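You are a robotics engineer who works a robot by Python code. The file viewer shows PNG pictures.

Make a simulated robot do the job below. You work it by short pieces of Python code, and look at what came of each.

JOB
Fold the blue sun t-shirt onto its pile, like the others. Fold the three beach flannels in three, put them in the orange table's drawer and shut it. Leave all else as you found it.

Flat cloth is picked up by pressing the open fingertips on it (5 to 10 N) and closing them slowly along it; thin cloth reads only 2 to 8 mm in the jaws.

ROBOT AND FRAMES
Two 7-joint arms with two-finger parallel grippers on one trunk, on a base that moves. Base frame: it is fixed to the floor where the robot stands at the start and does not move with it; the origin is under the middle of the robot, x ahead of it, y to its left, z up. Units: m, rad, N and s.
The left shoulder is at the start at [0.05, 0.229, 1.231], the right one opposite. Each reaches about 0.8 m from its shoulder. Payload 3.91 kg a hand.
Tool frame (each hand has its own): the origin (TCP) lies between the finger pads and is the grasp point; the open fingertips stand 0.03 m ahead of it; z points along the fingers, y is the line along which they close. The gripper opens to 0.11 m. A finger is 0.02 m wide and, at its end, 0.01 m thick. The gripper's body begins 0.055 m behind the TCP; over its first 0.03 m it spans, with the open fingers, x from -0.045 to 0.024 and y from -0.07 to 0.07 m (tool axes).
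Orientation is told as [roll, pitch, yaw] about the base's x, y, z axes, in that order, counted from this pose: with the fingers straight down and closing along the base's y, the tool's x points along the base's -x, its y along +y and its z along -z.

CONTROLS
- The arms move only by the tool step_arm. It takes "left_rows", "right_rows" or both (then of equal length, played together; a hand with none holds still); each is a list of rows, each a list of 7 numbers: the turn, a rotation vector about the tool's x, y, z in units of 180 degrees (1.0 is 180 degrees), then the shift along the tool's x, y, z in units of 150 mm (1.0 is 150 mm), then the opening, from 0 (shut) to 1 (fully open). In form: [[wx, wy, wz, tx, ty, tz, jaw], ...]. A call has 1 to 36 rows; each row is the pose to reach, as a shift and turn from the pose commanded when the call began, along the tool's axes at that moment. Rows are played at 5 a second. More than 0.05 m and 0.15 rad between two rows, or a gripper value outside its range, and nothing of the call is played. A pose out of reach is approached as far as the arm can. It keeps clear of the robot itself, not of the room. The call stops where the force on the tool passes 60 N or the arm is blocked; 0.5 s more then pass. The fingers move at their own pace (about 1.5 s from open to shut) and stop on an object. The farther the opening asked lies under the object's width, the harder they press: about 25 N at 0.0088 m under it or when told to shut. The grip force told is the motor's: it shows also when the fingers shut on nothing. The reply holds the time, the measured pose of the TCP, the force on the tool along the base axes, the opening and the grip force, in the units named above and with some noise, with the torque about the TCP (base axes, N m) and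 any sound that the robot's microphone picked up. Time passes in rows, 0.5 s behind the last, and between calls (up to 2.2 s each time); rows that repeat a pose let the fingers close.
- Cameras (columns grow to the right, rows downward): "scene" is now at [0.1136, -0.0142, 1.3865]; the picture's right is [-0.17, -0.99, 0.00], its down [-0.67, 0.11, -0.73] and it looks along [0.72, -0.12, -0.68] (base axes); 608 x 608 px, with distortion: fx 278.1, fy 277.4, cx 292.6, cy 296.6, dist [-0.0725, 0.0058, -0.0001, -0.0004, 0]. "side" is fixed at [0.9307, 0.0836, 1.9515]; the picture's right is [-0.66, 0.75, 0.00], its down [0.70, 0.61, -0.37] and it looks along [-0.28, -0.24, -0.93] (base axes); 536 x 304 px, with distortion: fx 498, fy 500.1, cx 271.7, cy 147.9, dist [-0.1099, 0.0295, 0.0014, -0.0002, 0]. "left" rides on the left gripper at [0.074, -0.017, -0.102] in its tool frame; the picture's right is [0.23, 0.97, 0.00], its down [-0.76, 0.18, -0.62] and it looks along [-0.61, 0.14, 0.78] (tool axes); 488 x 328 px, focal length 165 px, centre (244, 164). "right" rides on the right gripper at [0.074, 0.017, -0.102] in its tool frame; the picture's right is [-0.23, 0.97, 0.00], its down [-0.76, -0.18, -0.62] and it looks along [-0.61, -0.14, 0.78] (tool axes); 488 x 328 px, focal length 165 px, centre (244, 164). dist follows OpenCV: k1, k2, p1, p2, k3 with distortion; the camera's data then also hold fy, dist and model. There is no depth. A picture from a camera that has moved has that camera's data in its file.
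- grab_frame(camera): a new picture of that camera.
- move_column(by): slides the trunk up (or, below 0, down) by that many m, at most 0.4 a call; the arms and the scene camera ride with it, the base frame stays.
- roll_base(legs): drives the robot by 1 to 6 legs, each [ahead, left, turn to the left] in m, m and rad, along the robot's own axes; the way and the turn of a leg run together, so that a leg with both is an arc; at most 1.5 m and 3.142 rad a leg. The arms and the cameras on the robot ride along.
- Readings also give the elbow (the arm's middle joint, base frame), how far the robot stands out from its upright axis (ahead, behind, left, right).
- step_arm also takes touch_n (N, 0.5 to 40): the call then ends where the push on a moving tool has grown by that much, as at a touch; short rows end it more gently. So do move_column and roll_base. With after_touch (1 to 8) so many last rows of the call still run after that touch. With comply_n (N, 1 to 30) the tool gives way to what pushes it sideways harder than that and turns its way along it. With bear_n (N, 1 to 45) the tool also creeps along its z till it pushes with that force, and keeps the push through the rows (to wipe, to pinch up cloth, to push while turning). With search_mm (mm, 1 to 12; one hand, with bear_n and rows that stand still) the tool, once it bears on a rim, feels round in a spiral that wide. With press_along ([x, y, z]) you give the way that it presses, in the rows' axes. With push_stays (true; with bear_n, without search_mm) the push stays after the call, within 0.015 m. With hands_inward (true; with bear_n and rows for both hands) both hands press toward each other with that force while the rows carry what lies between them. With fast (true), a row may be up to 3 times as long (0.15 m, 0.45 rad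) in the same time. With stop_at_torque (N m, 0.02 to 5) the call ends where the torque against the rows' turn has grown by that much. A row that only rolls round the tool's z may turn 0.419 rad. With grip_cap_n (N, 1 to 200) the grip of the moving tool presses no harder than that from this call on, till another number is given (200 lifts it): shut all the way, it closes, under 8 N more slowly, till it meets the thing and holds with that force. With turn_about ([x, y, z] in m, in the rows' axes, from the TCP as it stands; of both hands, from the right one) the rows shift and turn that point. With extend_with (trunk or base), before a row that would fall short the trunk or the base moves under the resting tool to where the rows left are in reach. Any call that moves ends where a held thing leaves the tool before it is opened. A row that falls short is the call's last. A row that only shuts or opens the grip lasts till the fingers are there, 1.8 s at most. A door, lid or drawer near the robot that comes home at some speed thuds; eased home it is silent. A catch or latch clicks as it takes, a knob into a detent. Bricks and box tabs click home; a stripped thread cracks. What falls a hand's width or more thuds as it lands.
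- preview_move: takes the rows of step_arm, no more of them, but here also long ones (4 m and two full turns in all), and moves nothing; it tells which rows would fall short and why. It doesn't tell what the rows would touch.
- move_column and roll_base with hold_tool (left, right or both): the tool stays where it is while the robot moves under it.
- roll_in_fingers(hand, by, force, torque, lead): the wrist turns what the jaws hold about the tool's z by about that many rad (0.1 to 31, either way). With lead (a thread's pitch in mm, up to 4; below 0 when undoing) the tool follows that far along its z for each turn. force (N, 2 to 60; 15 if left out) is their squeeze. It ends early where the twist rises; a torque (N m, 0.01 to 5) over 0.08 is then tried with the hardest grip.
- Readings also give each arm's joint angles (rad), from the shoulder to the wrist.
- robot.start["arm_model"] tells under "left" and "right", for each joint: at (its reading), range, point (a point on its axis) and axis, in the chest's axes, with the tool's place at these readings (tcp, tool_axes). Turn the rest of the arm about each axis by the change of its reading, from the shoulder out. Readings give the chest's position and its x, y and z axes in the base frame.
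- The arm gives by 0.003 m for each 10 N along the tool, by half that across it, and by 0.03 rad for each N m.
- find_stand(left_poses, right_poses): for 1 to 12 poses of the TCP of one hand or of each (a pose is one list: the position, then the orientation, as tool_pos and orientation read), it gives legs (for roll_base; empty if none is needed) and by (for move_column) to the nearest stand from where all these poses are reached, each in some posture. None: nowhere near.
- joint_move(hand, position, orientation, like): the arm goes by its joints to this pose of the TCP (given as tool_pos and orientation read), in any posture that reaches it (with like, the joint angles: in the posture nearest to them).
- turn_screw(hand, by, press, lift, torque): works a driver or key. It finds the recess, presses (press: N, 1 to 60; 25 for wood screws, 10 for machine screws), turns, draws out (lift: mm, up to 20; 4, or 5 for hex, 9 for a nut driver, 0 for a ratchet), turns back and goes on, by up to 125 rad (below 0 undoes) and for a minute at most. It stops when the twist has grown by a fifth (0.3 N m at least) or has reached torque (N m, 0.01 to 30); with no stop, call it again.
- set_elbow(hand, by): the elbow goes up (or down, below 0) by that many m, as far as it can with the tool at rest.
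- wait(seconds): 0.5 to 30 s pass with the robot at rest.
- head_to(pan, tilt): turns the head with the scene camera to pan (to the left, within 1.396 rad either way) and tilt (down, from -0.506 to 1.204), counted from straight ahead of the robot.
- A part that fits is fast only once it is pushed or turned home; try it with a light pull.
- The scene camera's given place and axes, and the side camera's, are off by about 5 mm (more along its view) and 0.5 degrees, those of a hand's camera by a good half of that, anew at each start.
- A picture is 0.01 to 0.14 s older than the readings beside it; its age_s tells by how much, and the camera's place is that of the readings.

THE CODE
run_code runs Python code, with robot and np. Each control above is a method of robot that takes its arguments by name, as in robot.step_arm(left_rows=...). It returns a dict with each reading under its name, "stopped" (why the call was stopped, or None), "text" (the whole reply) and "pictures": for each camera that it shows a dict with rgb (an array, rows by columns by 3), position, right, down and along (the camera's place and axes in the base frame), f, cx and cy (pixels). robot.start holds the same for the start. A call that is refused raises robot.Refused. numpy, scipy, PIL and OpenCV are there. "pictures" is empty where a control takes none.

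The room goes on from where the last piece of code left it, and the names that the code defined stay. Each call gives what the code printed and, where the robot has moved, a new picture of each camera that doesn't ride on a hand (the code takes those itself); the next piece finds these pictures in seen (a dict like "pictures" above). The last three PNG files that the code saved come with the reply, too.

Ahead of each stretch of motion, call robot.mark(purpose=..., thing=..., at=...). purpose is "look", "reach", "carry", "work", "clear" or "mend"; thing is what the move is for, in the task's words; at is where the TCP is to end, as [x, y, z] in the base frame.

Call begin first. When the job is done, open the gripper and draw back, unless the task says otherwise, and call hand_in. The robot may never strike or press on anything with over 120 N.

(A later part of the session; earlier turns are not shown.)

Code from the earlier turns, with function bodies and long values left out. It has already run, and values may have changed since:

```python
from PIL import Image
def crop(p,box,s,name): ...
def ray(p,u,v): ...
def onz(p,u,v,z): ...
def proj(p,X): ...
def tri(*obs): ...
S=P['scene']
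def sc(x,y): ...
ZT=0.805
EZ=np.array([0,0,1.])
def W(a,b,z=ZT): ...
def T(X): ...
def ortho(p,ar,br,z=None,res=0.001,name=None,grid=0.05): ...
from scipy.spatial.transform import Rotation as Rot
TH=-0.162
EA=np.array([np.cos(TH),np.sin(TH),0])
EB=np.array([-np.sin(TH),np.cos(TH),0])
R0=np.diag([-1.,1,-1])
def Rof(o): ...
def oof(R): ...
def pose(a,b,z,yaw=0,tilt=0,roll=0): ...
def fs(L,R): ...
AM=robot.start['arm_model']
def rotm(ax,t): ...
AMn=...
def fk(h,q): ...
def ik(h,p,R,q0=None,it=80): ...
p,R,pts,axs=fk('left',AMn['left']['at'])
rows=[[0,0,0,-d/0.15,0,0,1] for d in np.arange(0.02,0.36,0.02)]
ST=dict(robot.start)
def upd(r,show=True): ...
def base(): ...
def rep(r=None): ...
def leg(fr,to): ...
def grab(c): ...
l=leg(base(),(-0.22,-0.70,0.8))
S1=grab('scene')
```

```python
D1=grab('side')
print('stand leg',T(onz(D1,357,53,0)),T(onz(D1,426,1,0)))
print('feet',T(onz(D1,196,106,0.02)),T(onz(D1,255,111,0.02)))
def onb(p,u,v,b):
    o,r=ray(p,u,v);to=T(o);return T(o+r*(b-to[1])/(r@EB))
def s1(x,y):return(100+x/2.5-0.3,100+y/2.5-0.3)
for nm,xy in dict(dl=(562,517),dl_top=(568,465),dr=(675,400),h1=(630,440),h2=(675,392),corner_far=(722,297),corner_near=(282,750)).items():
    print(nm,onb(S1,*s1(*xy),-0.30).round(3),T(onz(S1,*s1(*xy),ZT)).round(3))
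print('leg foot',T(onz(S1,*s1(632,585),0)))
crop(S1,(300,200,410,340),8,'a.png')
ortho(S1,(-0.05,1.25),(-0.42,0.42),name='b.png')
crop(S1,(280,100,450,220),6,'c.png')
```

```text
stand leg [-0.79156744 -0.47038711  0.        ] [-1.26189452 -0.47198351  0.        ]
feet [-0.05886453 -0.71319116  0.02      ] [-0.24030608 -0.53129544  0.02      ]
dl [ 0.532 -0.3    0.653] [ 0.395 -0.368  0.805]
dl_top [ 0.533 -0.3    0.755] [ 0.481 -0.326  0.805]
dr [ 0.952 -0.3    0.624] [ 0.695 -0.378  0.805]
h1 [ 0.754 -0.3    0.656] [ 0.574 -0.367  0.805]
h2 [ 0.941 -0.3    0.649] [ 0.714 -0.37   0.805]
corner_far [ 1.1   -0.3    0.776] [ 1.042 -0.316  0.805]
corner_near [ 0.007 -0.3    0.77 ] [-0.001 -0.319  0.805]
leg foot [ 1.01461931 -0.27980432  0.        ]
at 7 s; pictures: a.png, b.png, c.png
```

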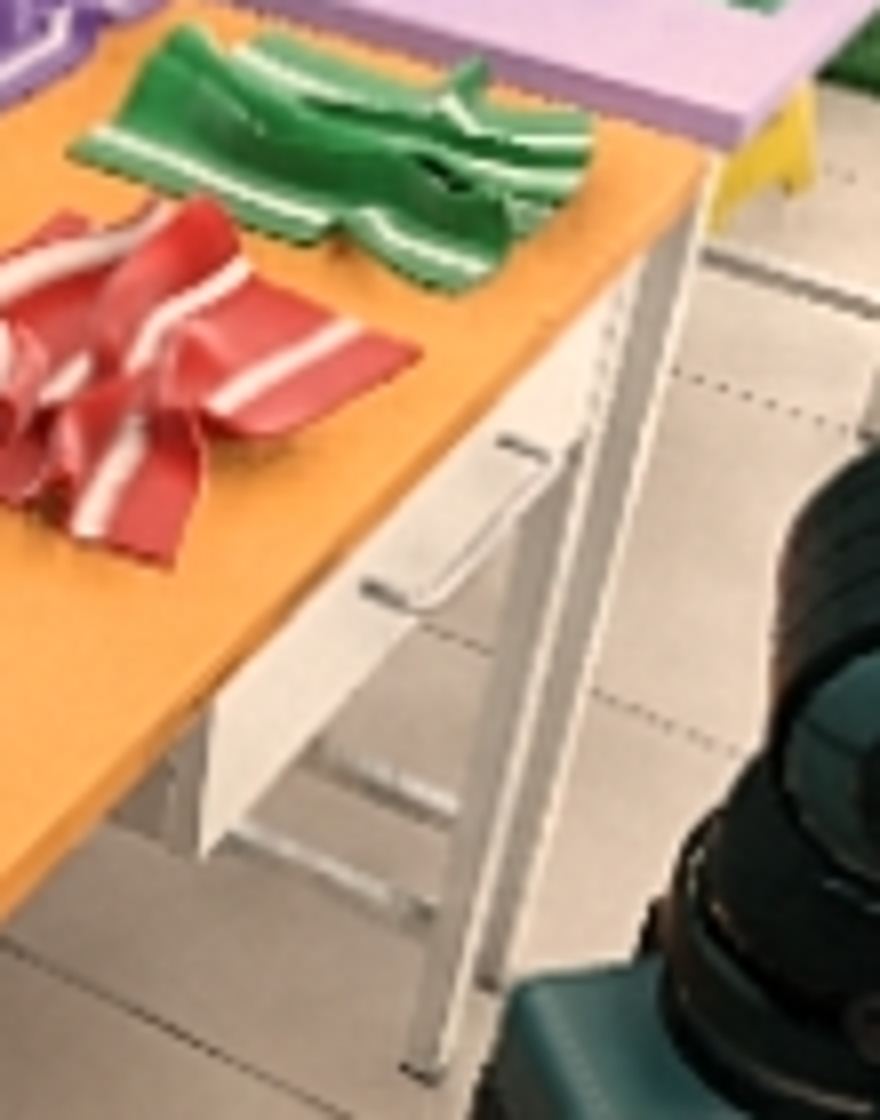

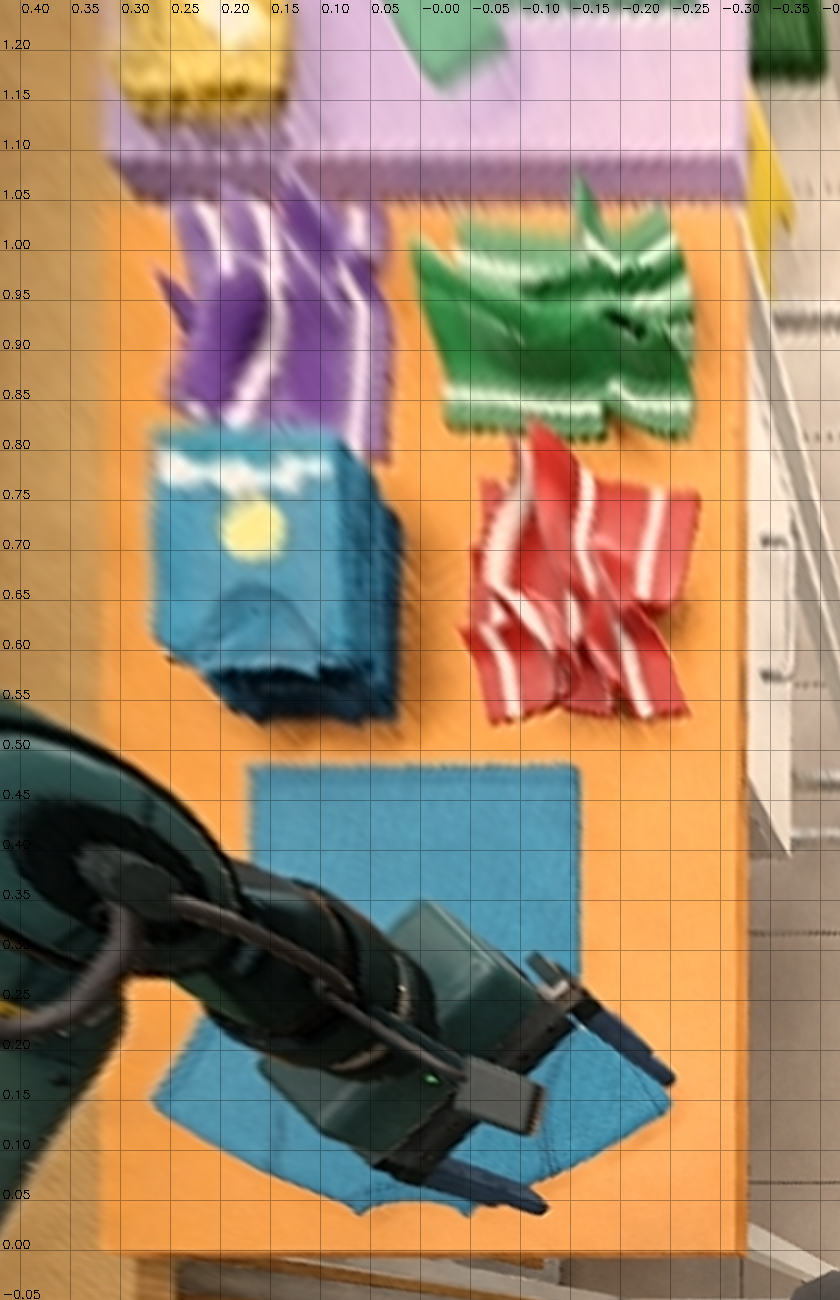

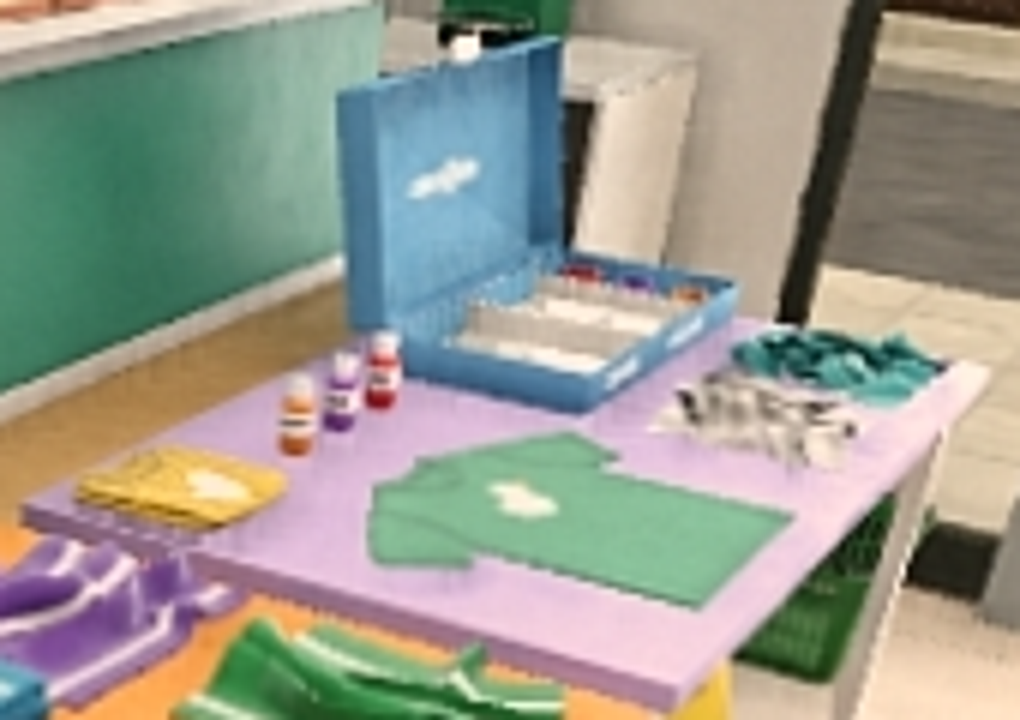

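```python
def Rt(yaw=0,tilt=0,roll=0,spin=np.pi):
    # yaw: heading in table frame of the lean; tilt: fingers point ahead along yaw; spin about own axis (pi: camera away)
    return Rot.from_euler('z',TH+yaw).as_matrix()@Rot.from_euler('y',-tilt).as_matrix()@Rot.from_euler('x',roll).as_matrix()@Rot.from_euler('z',spin).as_matrix()@R0
def P6(p,R): return [float(x) for x in list(p)+list(oof(R))]
def after(legs,b=None):
    b=base().copy() if b is None else np.array(b,float)
    for x,y,t in legs:
        v=np.array([x,y])*(np.sin(t/2)/(t/2) if abs(t)>1e-6 else 1);a=b[2]+t/2
        b[:2]+=np.array([[np.cos(a),-np.sin(a)],[np.sin(a),np.cos(a)]])@v;b[2]+=t
    return b
def fs(L,R):
    kw={}
    if L:kw['left_poses']=L
    if R:kw['right_poses']=R
    r=robot.find_stand(**kw)
    return None if r['legs'] is None else (after(r['legs']).round(3),r['by'])
H=np.pi/2
for a0 in [0.27,0.3,0.33,0.36]:
  for b in [0.08,0.1,0.12,0.14,0.16]:
    print(a0,b,fs([P6(W(a0-0.22,b,0.835),Rt(H))],[P6(W(a0+0.22,b,0.835),Rt(H))]))
```

```text
0.27 0.08 (array([ 0.306, -0.486,  1.318]), -0.2)
0.27 0.1 None
0.27 0.12 None
0.27 0.14 None
0.27 0.16 None
0.3 0.08 (array([ 0.306, -0.486,  1.318]), -0.2)
0.3 0.1 None
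0.3 0.12 None
0.3 0.14 None
0.3 0.16 None
0.33 0.08 (array([ 0.306, -0.486,  1.318]), -0.2)
0.33 0.1 None
0.33 0.12 None
0.33 0.14 None
0.33 0.16 None
0.36 0.08 (array([ 0.306, -0.486,  1.318]), -0.2)
0.36 0.1 None
0.36 0.12 None
0.36 0.14 None
0.36 0.16 None
at 7 s; pictures: scene, side
```

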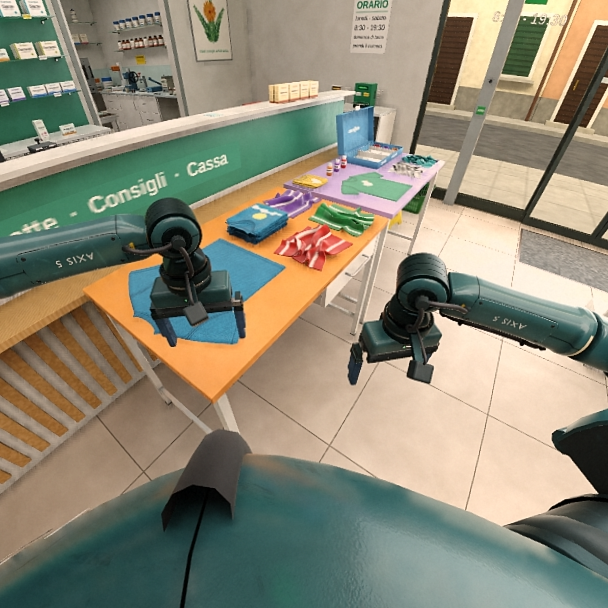

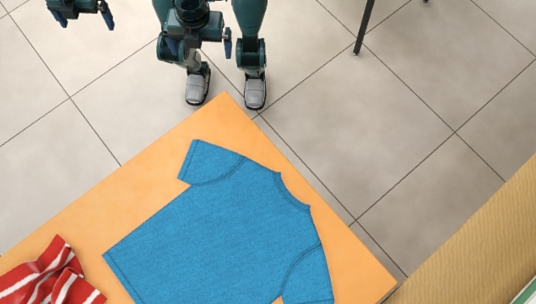

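```python
robot.mark(purpose='reach',thing='blue sun t-shirt',at=list(W(0.185,-0.225,0.835)))
r=upd(robot.roll_base(legs=[leg(base(),(0.31,-0.485,H))]))
r=upd(robot.move_column(by=-0.08))
r=upd(robot.head_to(pan=-0.12,tilt=0.95))
print(ST['stands out'])
S2=grab('scene');D2=grab('side')
ortho(S2,(-0.05,1.1),(-0.42,0.42),name='a.png')
crop(D2,(0,0,536,304),2,'b.png')
```

```text
t 11.6 stopped None base [ 0.299 -0.472  1.605] chest z 1.2309
  left [ 0.2131 -0.036   1.0241] F [0.0, -0.1, 0.0] w 0.1102 g 0.1 q [ 1.53  0.49 -1.57  1.77 -1.61  1.55 -1.87]
  right [ 0.5152 -0.1198  0.9648] F [0.1, 0.1, -0.2] w 0.1102 g 0.2 q [ 0.87  1.01 -1.05  2.22 -1.91  1.7  -2.04]
t 13.1 stopped None base [ 0.299 -0.472  1.605] chest z 1.1497
  left [ 0.2132 -0.0362  0.945 ] F [0.1, 0.2, -0.1] w 0.1102 g 0.1 q [ 1.54  0.49 -1.57  1.77 -1.61  1.55 -1.87]
  right [ 0.5151 -0.12    0.8852] F [0.1, -0.1, -0.2] w 0.1102 g 0.1 q [ 0.88  1.01 -1.06  2.22 -1.9   1.7  -2.04]
t 14.2 stopped None base [ 0.299 -0.472  1.605] chest z 1.1497
  left [ 0.2131 -0.0361  0.9445] F [0.0, 0.0, 0.0] w 0.1102 g 0.2 q [ 1.53  0.49 -1.57  1.77 -1.61  1.55 -1.87]
  right [ 0.5152 -0.1199  0.885 ] F [-0.3, 0.1, 0.1] w 0.1102 g 0.2 q [ 0.88  1.01 -1.06  2.22 -1.9   1.7  -2.04]
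[0.49, 0.3, 0.41, 0.55]
at 14 s; pictures: scene, side, a.png, b.png
```

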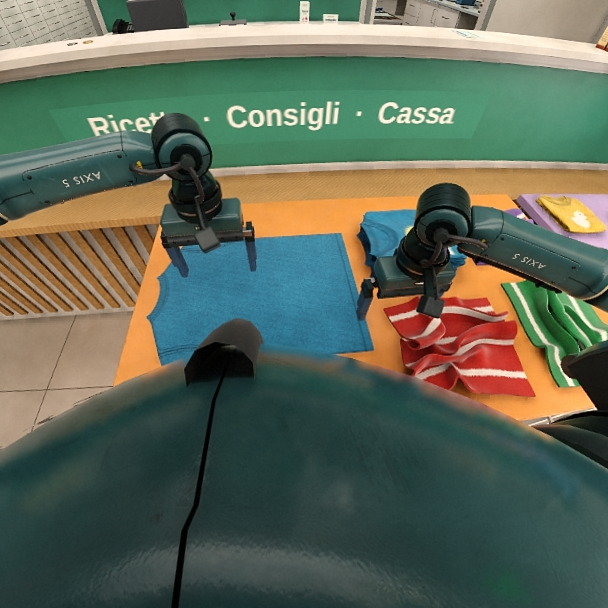

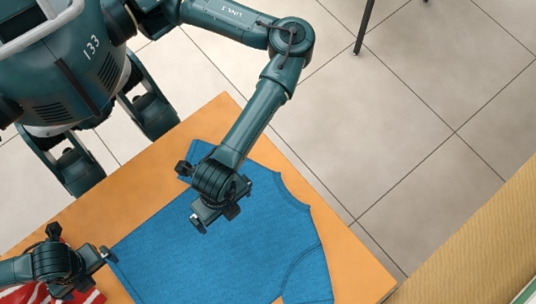

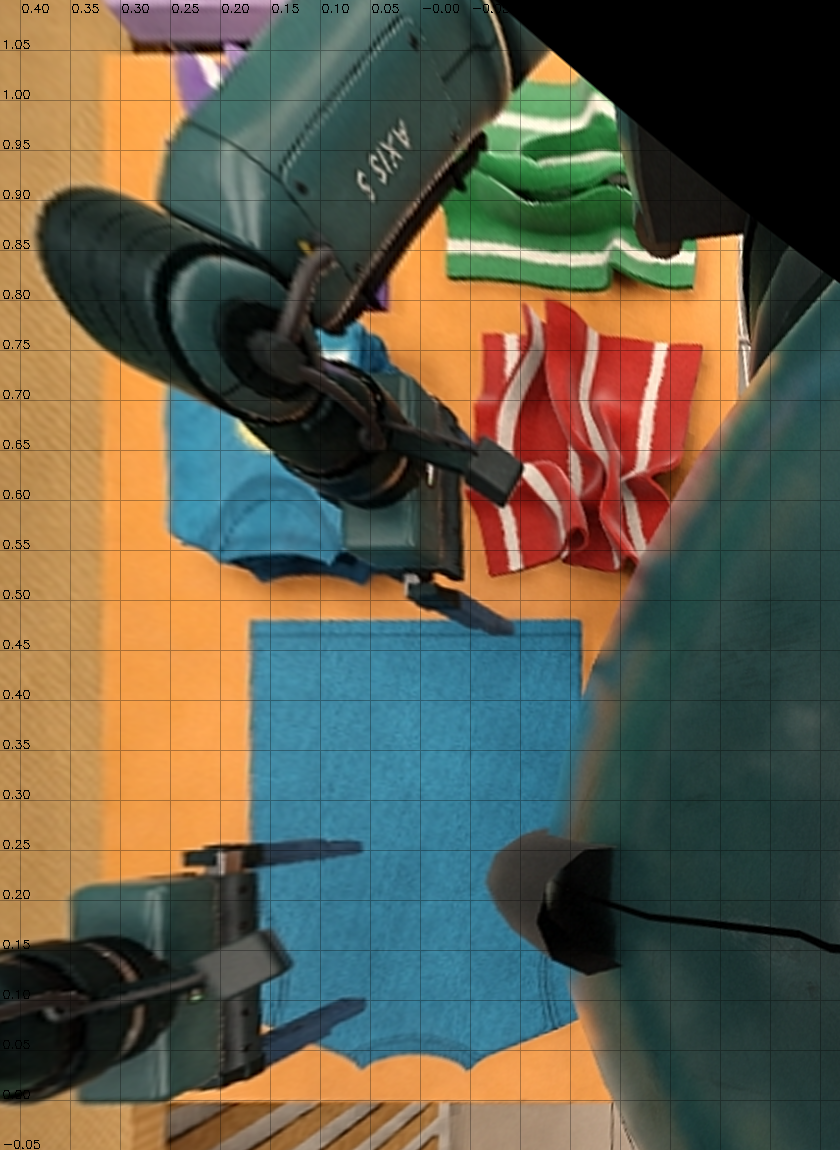

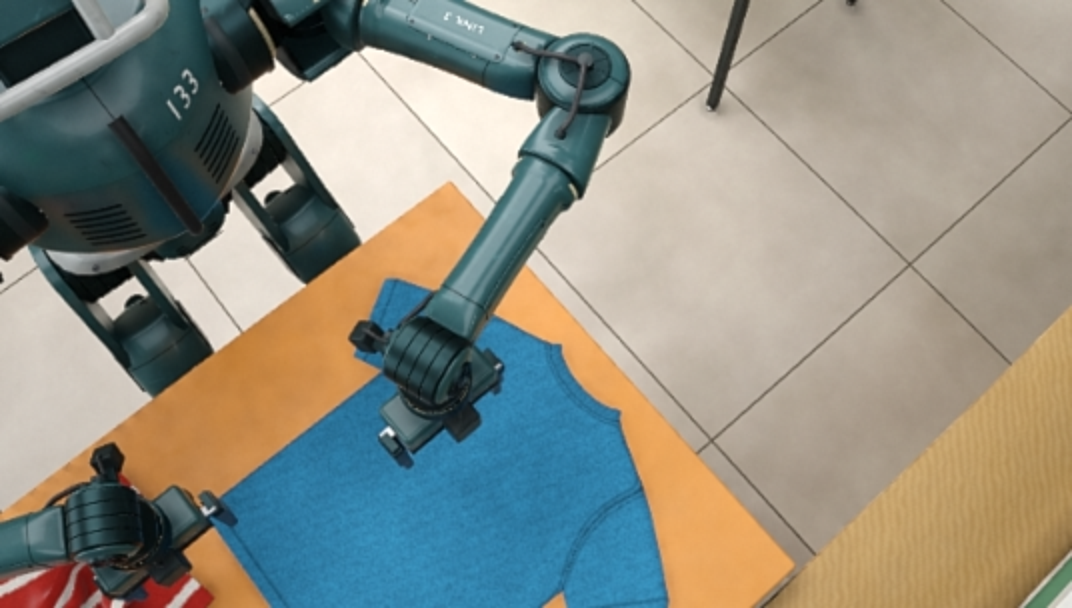

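```python
from scipy.interpolate import PchipInterpolator
from scipy.spatial.transform import Slerp
HS=['left','right']
JAW={'left':0.11,'right':0.11}
def cur(h):
    R=Rof(ST[h+'_orientation']);return np.array(ST[h+'_tool_pos']),R
def tip(h):
    p,R=cur(h);return T(p+0.03*R[:,2])
def K(a,b,z,R,j):
    # key: fingertip middle (a,b); z = height of lowest tip edge above the table
    low=0.01*abs(R[2,0])
    return (W(a,b,ZT+z+low),R,j)
def build(keys,vmax=0.04,wmax=0.135,nmin=None,start=None):
    hs=list(keys);n=len(keys[hs[0]]);seq={}
    for h in hs:
        p,R=cur(h) if start is None else start[h][:2]
        j=JAW[h] if start is None else start[h][2]
        seq[h]=[(p+0.03*R[:,2],R,j)]+list(keys[h])
    vm=np.broadcast_to(vmax,n);ns=[]
    for i in range(n):
        m=1 if nmin is None else np.broadcast_to(nmin,n)[i]
        for h in hs:
            A,B=seq[h][i],seq[h][i+1]
            d=np.linalg.norm((B[0]-0.03*B[1][:,2])-(A[0]-0.03*A[1][:,2]))
            m=max(m,int(np.ceil(d/vm[i]-1e-6)),int(np.ceil(Rot.from_matrix(A[1].T@B[1]).magnitude()/wmax-1e-6)))
        ns.append(int(m))
    while True:
        t=np.r_[0,np.cumsum(ns)];tt=np.arange(0,t[-1]+1);out={};bad=None
        for h in hs:
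            Pp=np.array([T(k[0]) for k in seq[h]])
            Pi=PchipInterpolator(t,Pp,axis=0)(tt)
            Rs=Slerp(t,Rot.from_matrix(np.array([k[1] for k in seq[h]])))(tt).as_matrix()
            J=np.interp(tt,t,[k[2] for k in seq[h]])
            out[h]=[(W(*Pi[i])-0.03*Rs[i][:,2],Rs[i],J[i]) for i in range(len(tt))]
            d=np.linalg.norm(np.diff([o[0] for o in out[h]],axis=0),axis=1)
            if d.max()>0.048: bad=np.searchsorted(t,d.argmax()+1)-1
        if bad is None:break
        ns[bad]+=1
    return {h:out[h][1:] for h in hs}
def rows(h,poses,ref=None):
    p0,Ra=cur(h) if ref is None else ref
    return [[float(x) for x in list(Rot.from_matrix(Ra.T@R).as_rotvec()/np.pi)+list(Ra.T@(p-p0)/0.15)+[min(1,max(0,j/0.11))]] for p,R,j in poses]
def prev(tr):
    n=len(next(iter(tr.values())));idx=np.unique(np.linspace(0,n-1,min(n,36)).round().astype(int))
    r=robot.preview_move(**{h+'_rows':rows(h,[tr[h][i] for i in idx]) for h in tr});print(n,'rows:',r['text']);return r
def play(tr,show=True,**kw):
    n=len(next(iter(tr.values())));k=int(np.ceil(n/36));cuts=np.linspace(0,n,k+1).round().astype(int)
    for s,e in zip(cuts[:-1],cuts[1:]):
        r=robot.step_arm(**{h+'_rows':rows(h,tr[h][s:e]) for h in tr},**kw)
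        for h in tr: JAW[h]=tr[h][e-1][2]
        upd(r,show and (e==n or bool(r['stopped'])))
        if r['stopped']: break
    return r
def chk(tr,b=None,zc=None):
    b=base() if b is None else b;zc=ST['chest position'][2] if zc is None else zc
    C=W(b[0],b[1],zc);Rc=Rot.from_euler('z',b[2]+TH).as_matrix()
    for h in tr:
        q=np.array(ST[h+'_joint angles']);es=[];qs=[];ds=[]
        for p,R,j in tr[h]:
            pc=Rc.T@(p-C);q,e=ik(h,pc,Rc.T@R,q);es.append(e);qs.append(q)
            ds.append(np.linalg.norm(pc-0.19*(Rc.T@R)[:,2]-AMn[h]['pt'][1]))
        qs=np.array(qs);print(h,'err',round(max(es),4),'at',int(np.argmax(es)),'wrist dist',round(min(ds),3),round(max(ds),3),'\n  qmin',qs.min(0).round(2),'qmax',qs.max(0).round(2))
SL=(0.163,-0.228);HM=(0.449,-0.152)
keys={'left':[K(0.19,-0.12,0.10,Rt(H,0.05,0,-np.pi/2),0.075),K(SL[0],SL[1],0.012,Rt(H,0.15),0.042)],
      'right':[K(0.47,-0.12,0.10,Rt(H,0.15,0,np.pi/2),0.075),K(HM[0],HM[1],0.012,Rt(H,0.35),0.042)]}
for h in HS: print(h,oof(keys[h][0][1])[2]-TH-H)
tr=build(keys);prev(tr);chk(tr)
```

```text
left -1.5707963267948961
right 1.5707963267948966
24 rows: left hand would fall short: row 11, 12, 13, 14, 15, 16, 17, 18, 19, 20, 21, 22, 23, 24 (row 11: joint 7 at its end (1 is at the shoulder); short by 0.007 m and 0.105 rad; the last pose is in reach with the trunk moved by 0.05 m; with extend_with the robot looks for a place from which the rows are in reach)
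right hand would fall short: row 11, 12, 13, 14, 15, 16, 17, 18, 19, 20, 21, 22, 23, 24 (row 11: joint 7 at its end (1 is at the shoulder); short by 0.002 m and 0.105 rad; another posture of the arm reaches the last pose; with extend_with the robot looks for a place from which the rows are in reach)
left err 0.3115 at 23 wrist dist 0.224 0.412 
  qmin [ 1.54  0.07 -2.05  1.79 -2.06  1.16 -2.88] qmax [ 1.94  0.6  -1.58  2.48 -1.61  1.55 -1.98]
right err 0.1162 at 23 wrist dist 0.236 0.301 
  qmin [ 0.9  -0.37 -2.52  2.25 -2.41  0.57 -2.97] qmax [ 2.45  1.01 -1.06  2.46 -1.63  1.79 -2.14]
at 14 s; pictures: scene, side
```

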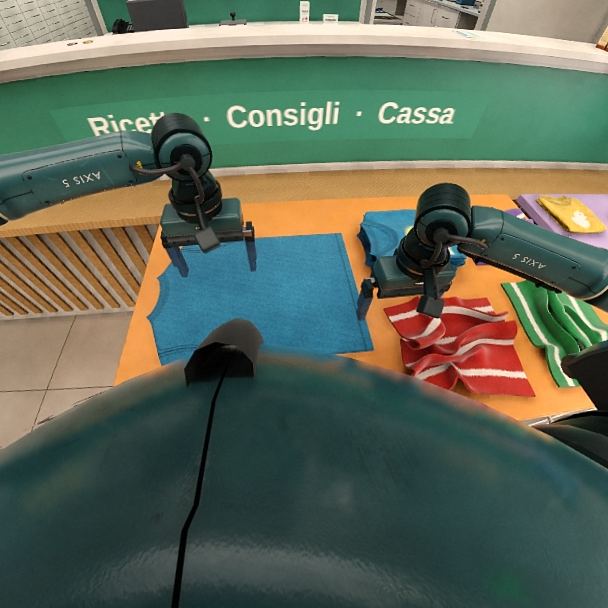

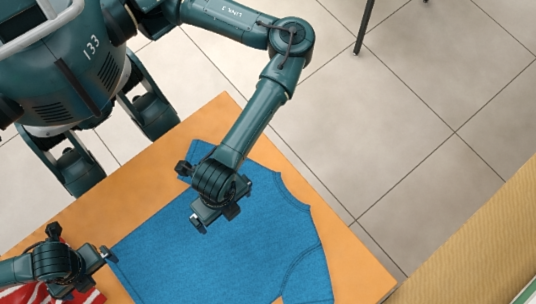

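```python
keys={'left':[K(0.19,-0.12,0.10,Rt(H,0.03,0,np.pi/2),0.075),K(SL[0],SL[1],0.012,Rt(H,0.05),0.042)],
      'right':[K(0.46,-0.12,0.10,Rt(H,0.1,0,-np.pi/2),0.075),K(HM[0],HM[1],0.012,Rt(H,0.25),0.042)]}
tr=build(keys);prev(tr);chk(tr)
k2={h:list(keys[h]) for h in HS}
k2['left']+=[K(SL[0],-0.085,0.13,Rt(H,-0.25),0),K(SL[0],0.055,0.015,Rt(H,-0.55),0)]
k2['right']+=[K(0.43,-0.085,0.06,Rt(H,-0.15),0),K(0.43,-0.02,0.012,Rt(H,-0.55),0)]
t2=build(k2);prev(t2);chk(t2)
```

```text
24 rows: right hand would fall short: row 24 (row 24: joint 3, 7 at its end (1 is at the shoulder); short by 0.002 m and 1.187 rad; another posture of the arm reaches the last pose; with extend_with the robot looks for a place from which the rows are in reach)
left err 0.0002 at 11 wrist dist 0.241 0.412 
  qmin [ 1.15  0.49 -1.69  1.8  -2.13  1.55 -1.72] qmax [ 1.53  0.75 -1.57  2.46 -1.61  1.57  1.7 ]
right err 0.0 at 3 wrist dist 0.249 0.301 
  qmin [ 0.42  0.73 -1.03  2.24 -2.55  1.72 -1.89] qmax [ 0.91  1.01 -0.87  2.43 -1.87  1.94  1.21]
36 rows: left hand would fall short: row 36 (row 36: joint 4 at its end (1 is at the shoulder); short by 0.013 m and 0.017 rad; the last pose is in reach with the trunk moved by -0.1 m; with extend_with the robot looks for a place from which the rows are in reach)
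right hand would fall short: row 24, 25, 26, 27, 28, 29, 30, 31, 32, 33, 34, 35, 36 (row 24: joint 3, 7 at its end (1 is at the shoulder); short by 0.001 m and 1.187 rad; another posture of the arm reaches the last pose; with extend_with the robot looks for a place from which the rows are in reach)
left err 0.0101 at 35 wrist dist 0.241 0.622 
  qmin [ 1.13 -0.07 -1.69  0.23 -2.13  1.54 -1.72] qmax [ 1.53  0.76 -1.4   2.46 -1.41  1.88  1.69]
right err 0.0001 at 35 wrist dist 0.251 0.537 
  qmin [ 0.4   0.37 -1.17  1.13 -2.55  1.72 -1.89] qmax [ 1.09  1.01 -0.85  2.43 -1.69  1.98  1.23]
at 14 s; pictures: scene, side
```

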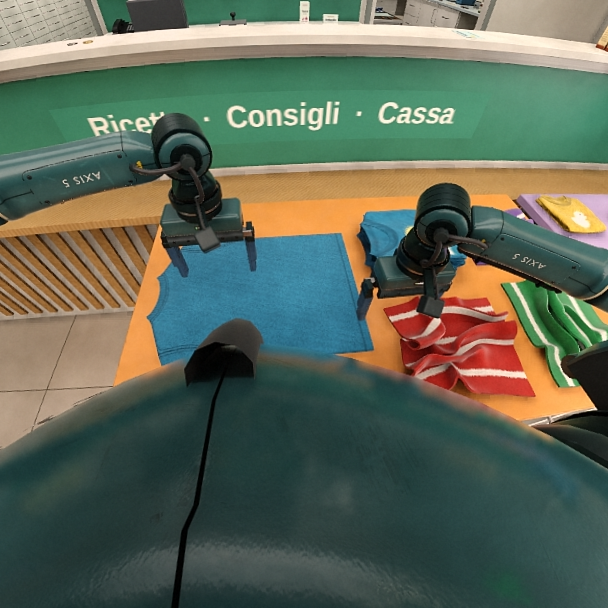

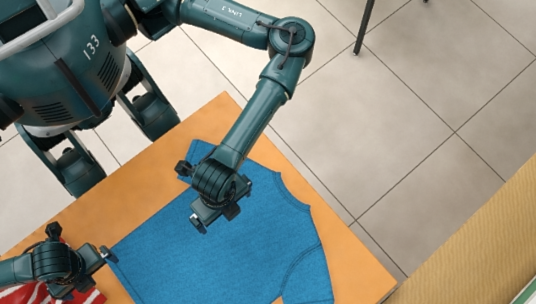

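```python
def rows(h,poses,ref=None):
    p0,Ra=cur(h) if ref is None else ref;out=[];last=np.zeros(3)
    for p,R,j in poses:
        w=Rot.from_matrix(Ra.T@R).as_rotvec();n=np.linalg.norm(w)
        if n>1e-6:
            w2=w*(n-2*np.pi)/n
            if np.linalg.norm(w2-last)<np.linalg.norm(w-last):w=w2
        last=w
        out.append([float(x) for x in list(w/np.pi)+list(Ra.T@(p-p0)/0.15)+[min(1,max(0,j/0.11))]])
    return out
prev(tr)
k2={h:list(keys[h]) for h in HS}
k2['left']+=[K(SL[0],-0.085,0.13,Rt(H,-0.25),0),K(SL[0],0.055,0.015,Rt(H,-0.38),0)]
k2['right']+=[K(0.43,-0.085,0.06,Rt(H,-0.15),0),K(0.43,-0.02,0.012,Rt(H,-0.5),0)]
t2=build(k2);prev(t2);chk(t2)
```

```text
24 rows: every row is in reach
36 rows: every row is in reach
left err 0.0002 at 11 wrist dist 0.241 0.587 
  qmin [ 1.13  0.15 -1.69  0.7  -2.13  1.54 -1.72] qmax [ 1.53  0.76 -1.4   2.46 -1.43  1.81  1.69]
right err 0.0 at 35 wrist dist 0.251 0.526 
  qmin [ 0.4   0.38 -1.11  1.2  -2.55  1.72 -1.89] qmax [ 1.06  1.01 -0.85  2.43 -1.75  1.98  1.23]
at 14 s; pictures: scene, side
```

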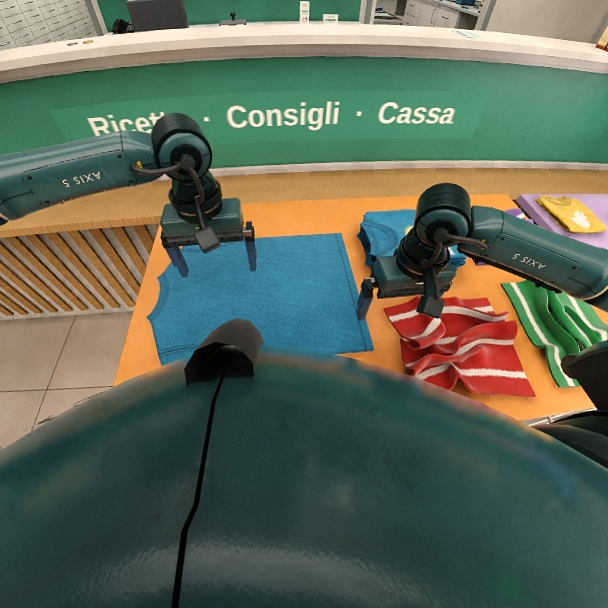

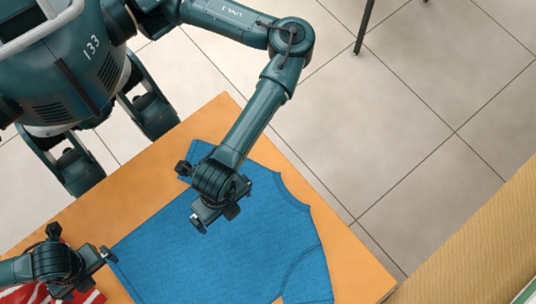

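```python
rep()
def mark(p,th,key): robot.mark(purpose=p,thing=th,at=[float(x) for x in key[0]-0.03*key[1][:,2]])
def hands(name='a.png',s=2,hs=HS):
    global HC
    HC={h:grab(h) for h in hs}
    im=np.vstack([np.asarray(HC[h]['rgb']).astype(np.uint8) for h in hs])
    Image.fromarray(im).resize((int(im.shape[1]*s),int(im.shape[0]*s)),Image.BICUBIC).save(name)
mark('reach','blue sun t-shirt',keys['left'][-1])
r=play(build(keys))
hands('a.png')
ortho(HC['left'],(0.05,0.3),(-0.33,-0.1),res=0.0005,name='b.png',grid=0.02)
ortho(HC['right'],(0.33,0.58),(-0.27,-0.04),res=0.0005,name='c.png',grid=0.02)
for h in HS:print(tip(h))
```

```text
t 14.2 stopped None base [ 0.299 -0.472  1.605] chest z 1.1497
  left [ 0.2131 -0.0361  0.9445] F [0.0, 0.0, 0.0] w 0.1102 g 0.2 q [ 1.53  0.49 -1.57  1.77 -1.61  1.55 -1.87]
  right [ 0.5152 -0.1199  0.885 ] F [-0.3, 0.1, 0.1] w 0.1102 g 0.2 q [ 0.88  1.01 -1.06  2.22 -1.9   1.7  -2.04]
t 19.5 stopped None base [ 0.299 -0.472  1.605] chest z 1.1511
  left [ 0.1625 -0.2301  0.8468] F [-0.1, 0.1, 0.1] w 0.0422 g 0.0 q [ 1.12  0.78 -1.67  2.47 -2.14  1.57  1.68]
  right [ 0.4488 -0.1593  0.8485] F [0.1, 0.2, 0.2] w 0.0422 g 0.0 q [ 0.69  0.83 -1.19  2.42 -2.43  1.73  1.4 ]
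  > left joints allow a turn about the tool's z of: [5.061, -1.571] | right joints allow a turn about the tool's z of: [2.094, -5.061]
[ 0.16256908 -0.22859768  0.81683925]
[ 0.44881854 -0.1518665   0.81944006]
at 19 s; pictures: scene, side, a.png, b.png, c.png
```

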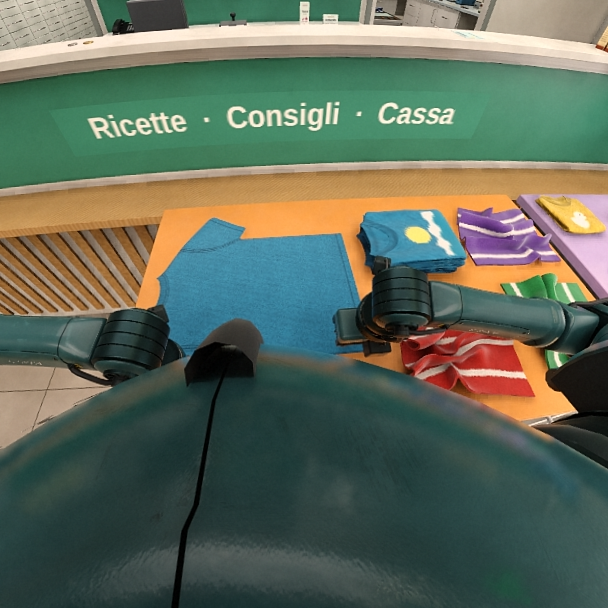

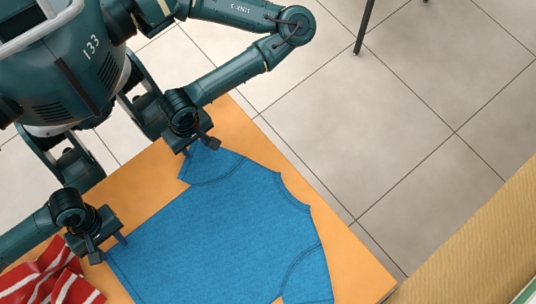

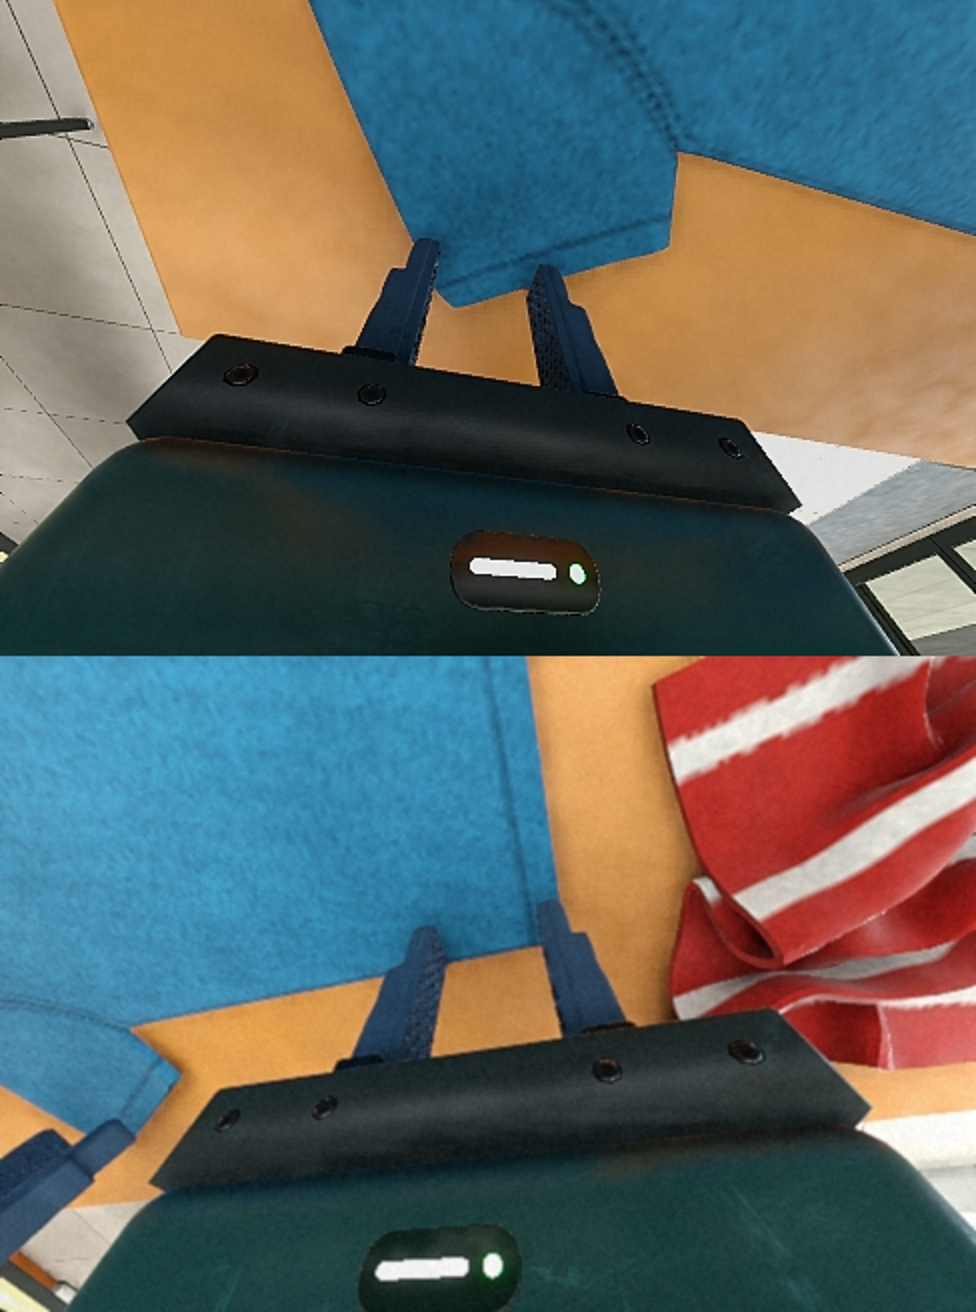

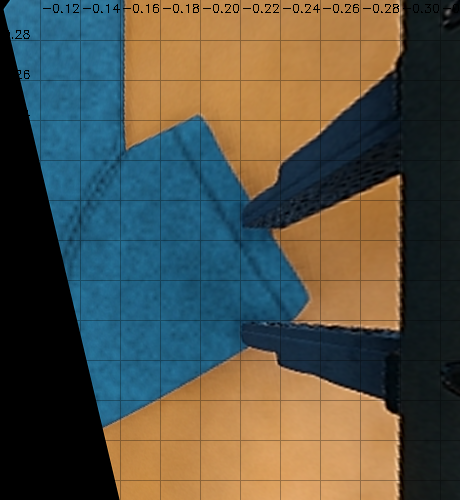

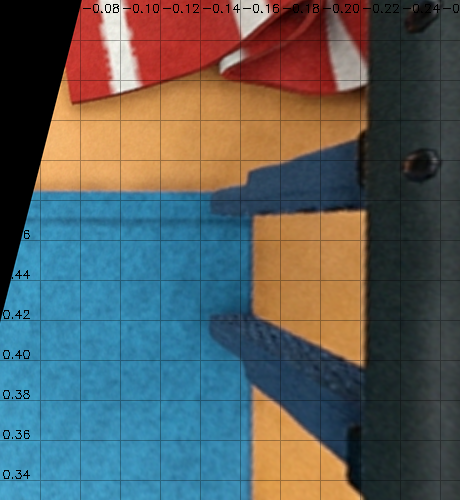

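```python
def pinch(spec,force=7,nwait=5,step=0.006,show=True,**kw):
    # spec: hand -> (pre shift [a,b,z], shift while closing [a,b])
    nc=int(np.ceil(max(JAW[h] for h in spec)/step));tr={}
    for h,(pre,sh) in spec.items():
        p,R=cur(h);p1=p+pre[0]*EA+pre[1]*EB+pre[2]*EZ;d=sh[0]*EA+sh[1]*EB;j=JAW[h]
        tr[h]=[(p1,R,j)]*nwait+[(p1+d*i/nc,R,j*(1-i/nc)) for i in range(1,nc+1)]+[(p1+d,R,0)]
    r=play(tr,show=show,bear_n=force,**kw)
    for h in spec: print(h,'tip',tip(h).round(4))
    return r
robot.mark(purpose='reach',thing='blue sun t-shirt',at=[float(x) for x in W(0.163,-0.225,0.836)])
r=pinch({'left':([0,0.004,-0.005],[0,0]),'right':([0,0,-0.005],[-0.018,0])})
hands('a.png')
```

```text
t 22.2 stopped None base [ 0.299 -0.472  1.605] chest z 1.151
  left [ 0.1642 -0.2251  0.8349] F [0.7, 0.2, 6.8] w 0.0034 g 20.7 q [ 1.1   0.77 -1.68  2.43 -2.18  1.55  1.65]
  right [ 0.4319 -0.1557  0.8326] F [1.9, -0.4, 8.3] w 0.0037 g 25.3 q [ 0.68  0.76 -1.23  2.36 -2.49  1.74  1.41]
  > left joints allow a turn about the tool's z of: [5.061, -1.745] | right joints allow a turn about the tool's z of: [2.094, -5.236]
left tip [ 0.1643 -0.2235  0.8049]
right tip [ 0.432  -0.1481  0.8036]
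at 22 s; pictures: scene, side, a.png
```

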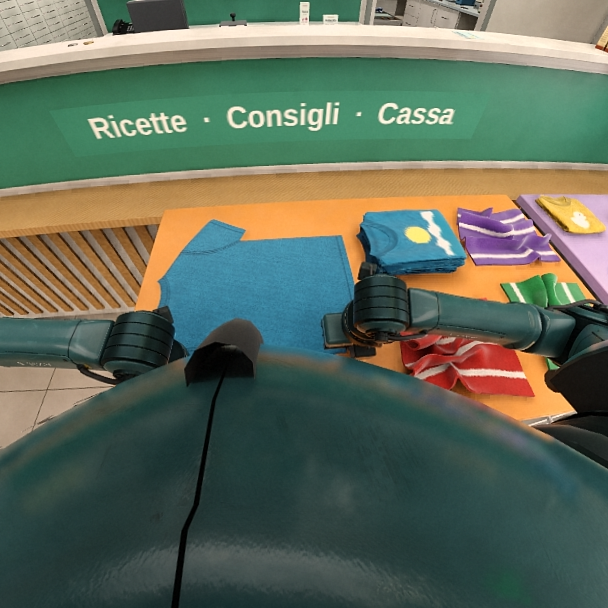

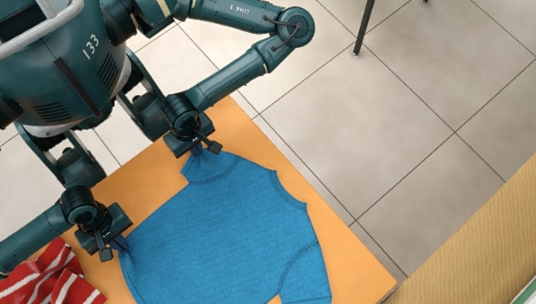

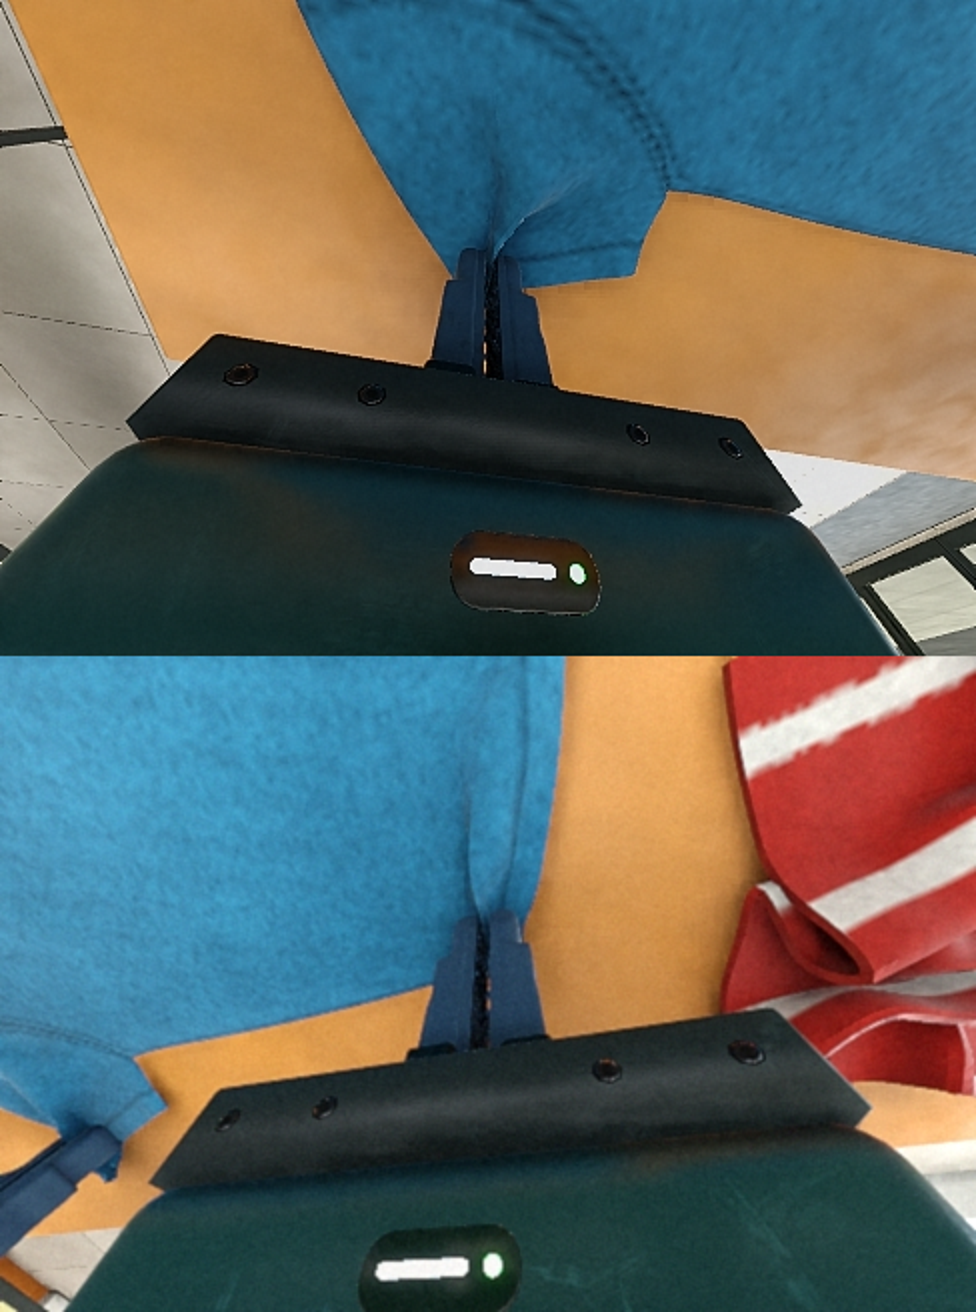

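```python
ZT=0.804
S3=grab('scene');D3=grab('side')
crop(S3,(345,195,485,290),8,'a.png')
ortho(S3,(-0.02,0.55),(-0.3,0.3),name='b.png',res=0.00075)
def sun(p,box):
    im=np.asarray(p['rgb']).astype(int)[box[1]:box[3],box[0]:box[2]]
    m=(im[...,0]>190)&(im[...,1]>190)&(im[...,2]<170)&(im[...,1]>im[...,0]-30)
    y,x=np.nonzero(m);return x.mean()+box[0],y.mean()+box[1]
u3=sun(S3,(400,222,435,248));u1=sun(S1,(248,208,272,224));u0=sun(S,(260,200,282,214))
X,e=tri((S3,*u3),(S1,*u1),(S,*u0));print(T(X),e)
ortho(S3,(0.48,0.82),(-0.03,0.26),z=X[2],name='c.png',res=0.0004,grid=0.02)
```

```text
[0.64116262 0.09200292 0.8604    ] [0.0018, 0.0008, 0.0012]
at 22 s; pictures: a.png, b.png, c.png
```

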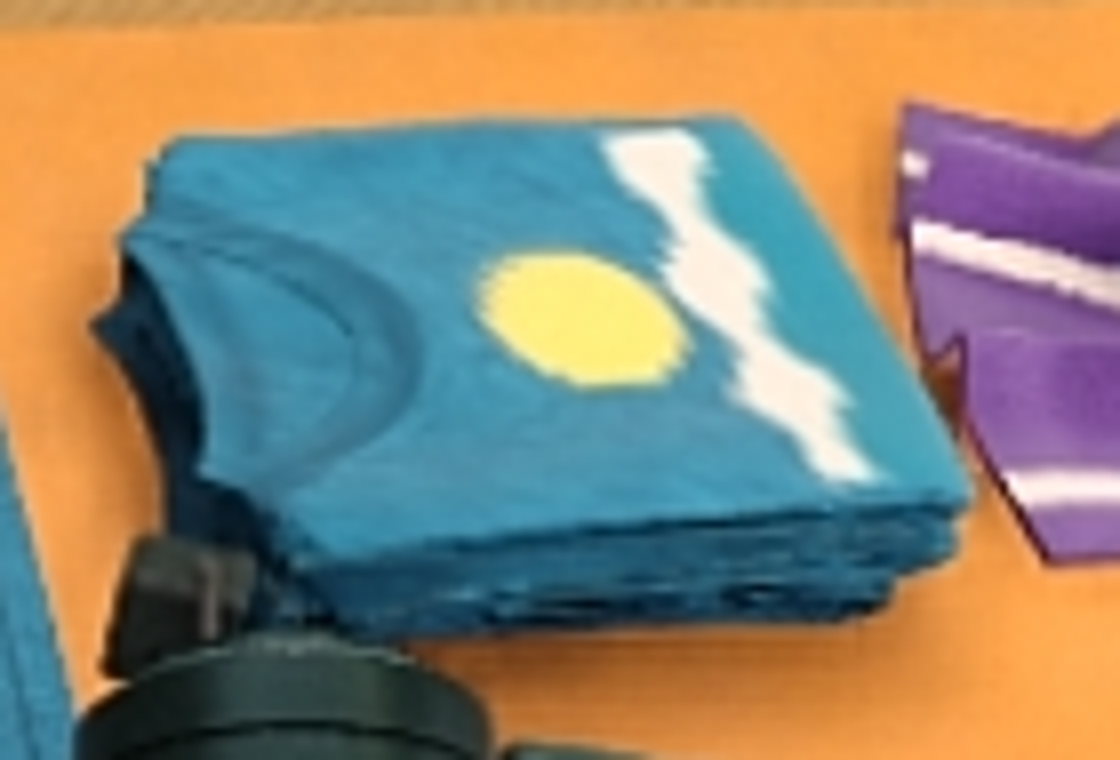

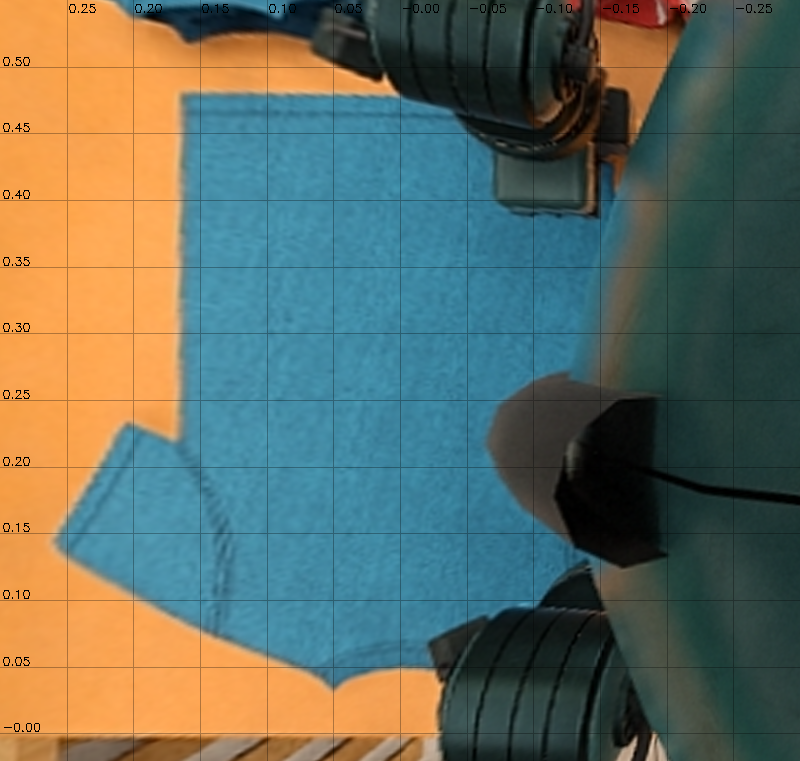

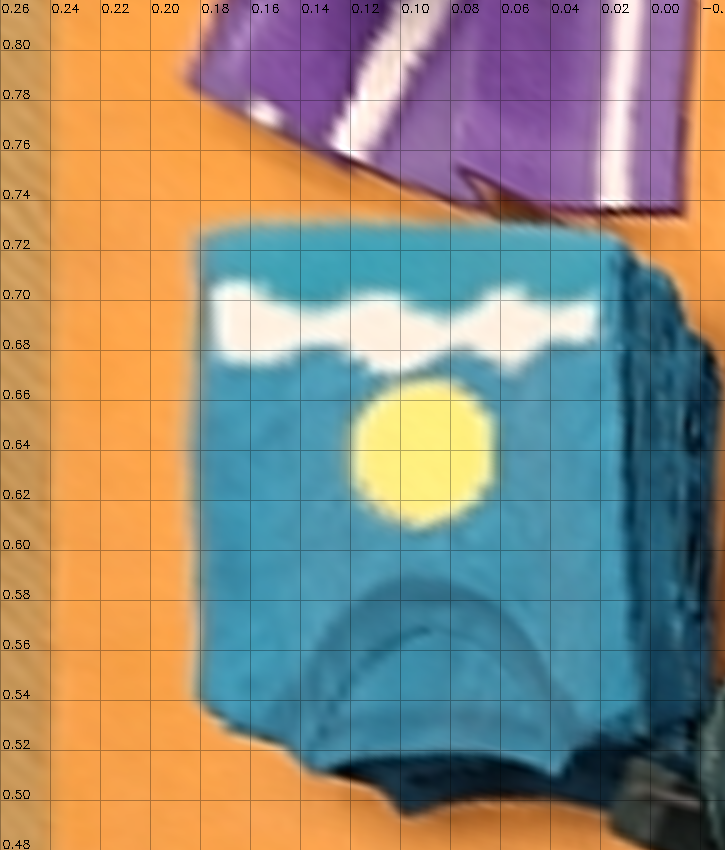

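```python
def arc(p0,p1,h,R0_,R1_,n=6,z1=0.015,j=0):
    ks=[];sl=Slerp([0,1],Rot.from_matrix([R0_,R1_]))
    for i in range(1,n+1):
        f=np.pi*i/n;s=(1-np.cos(f))/2
        ks.append(K(p0[0]+(p1[0]-p0[0])*s,p0[1]+(p1[1]-p0[1])*s,h*np.sin(f)+z1*s,sl(i/n).as_matrix(),j))
    return ks
keys={'left':arc(tip('left'),(0.164,0.035),0.095,cur('left')[1],Rt(H,-0.42)),
      'right':arc(tip('right'),(0.432,-0.038),0.042,cur('right')[1],Rt(H,-0.5),z1=0.012)}
tr=build(keys,vmax=0.03,nmin=2);prev(tr)
mark('work','blue sun t-shirt',keys['left'][-1])
r=play(tr)
hands('a.png')
S4=grab('scene');D4=grab('side')
crop(D4,(60,100,360,304),3.5,'b.png')
crop(S4,(130,190,410,380),3.5,'c.png')
```

```text
15 rows: every row is in reach
t 25.9 stopped None base [ 0.299 -0.472  1.605] chest z 1.1511
  left [0.1619 0.0462 0.8472] F [0.4, -0.7, 0.5] w 0.0034 g 20.5 q [ 1.31  0.2  -1.49  0.8  -1.55  1.77  0.58]
  right [ 0.4307 -0.024   0.844 ] F [-0.4, -0.2, 0.0] w 0.0037 g 24.4 q [ 1.18  0.46 -1.39  1.28 -1.53  1.81  0.86]
  > left joints allow a turn about the tool's z of: [3.491, -2.443] | right joints allow a turn about the tool's z of: [2.094, -3.84]
at 26 s; pictures: scene, side, a.png, b.png, c.png
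```

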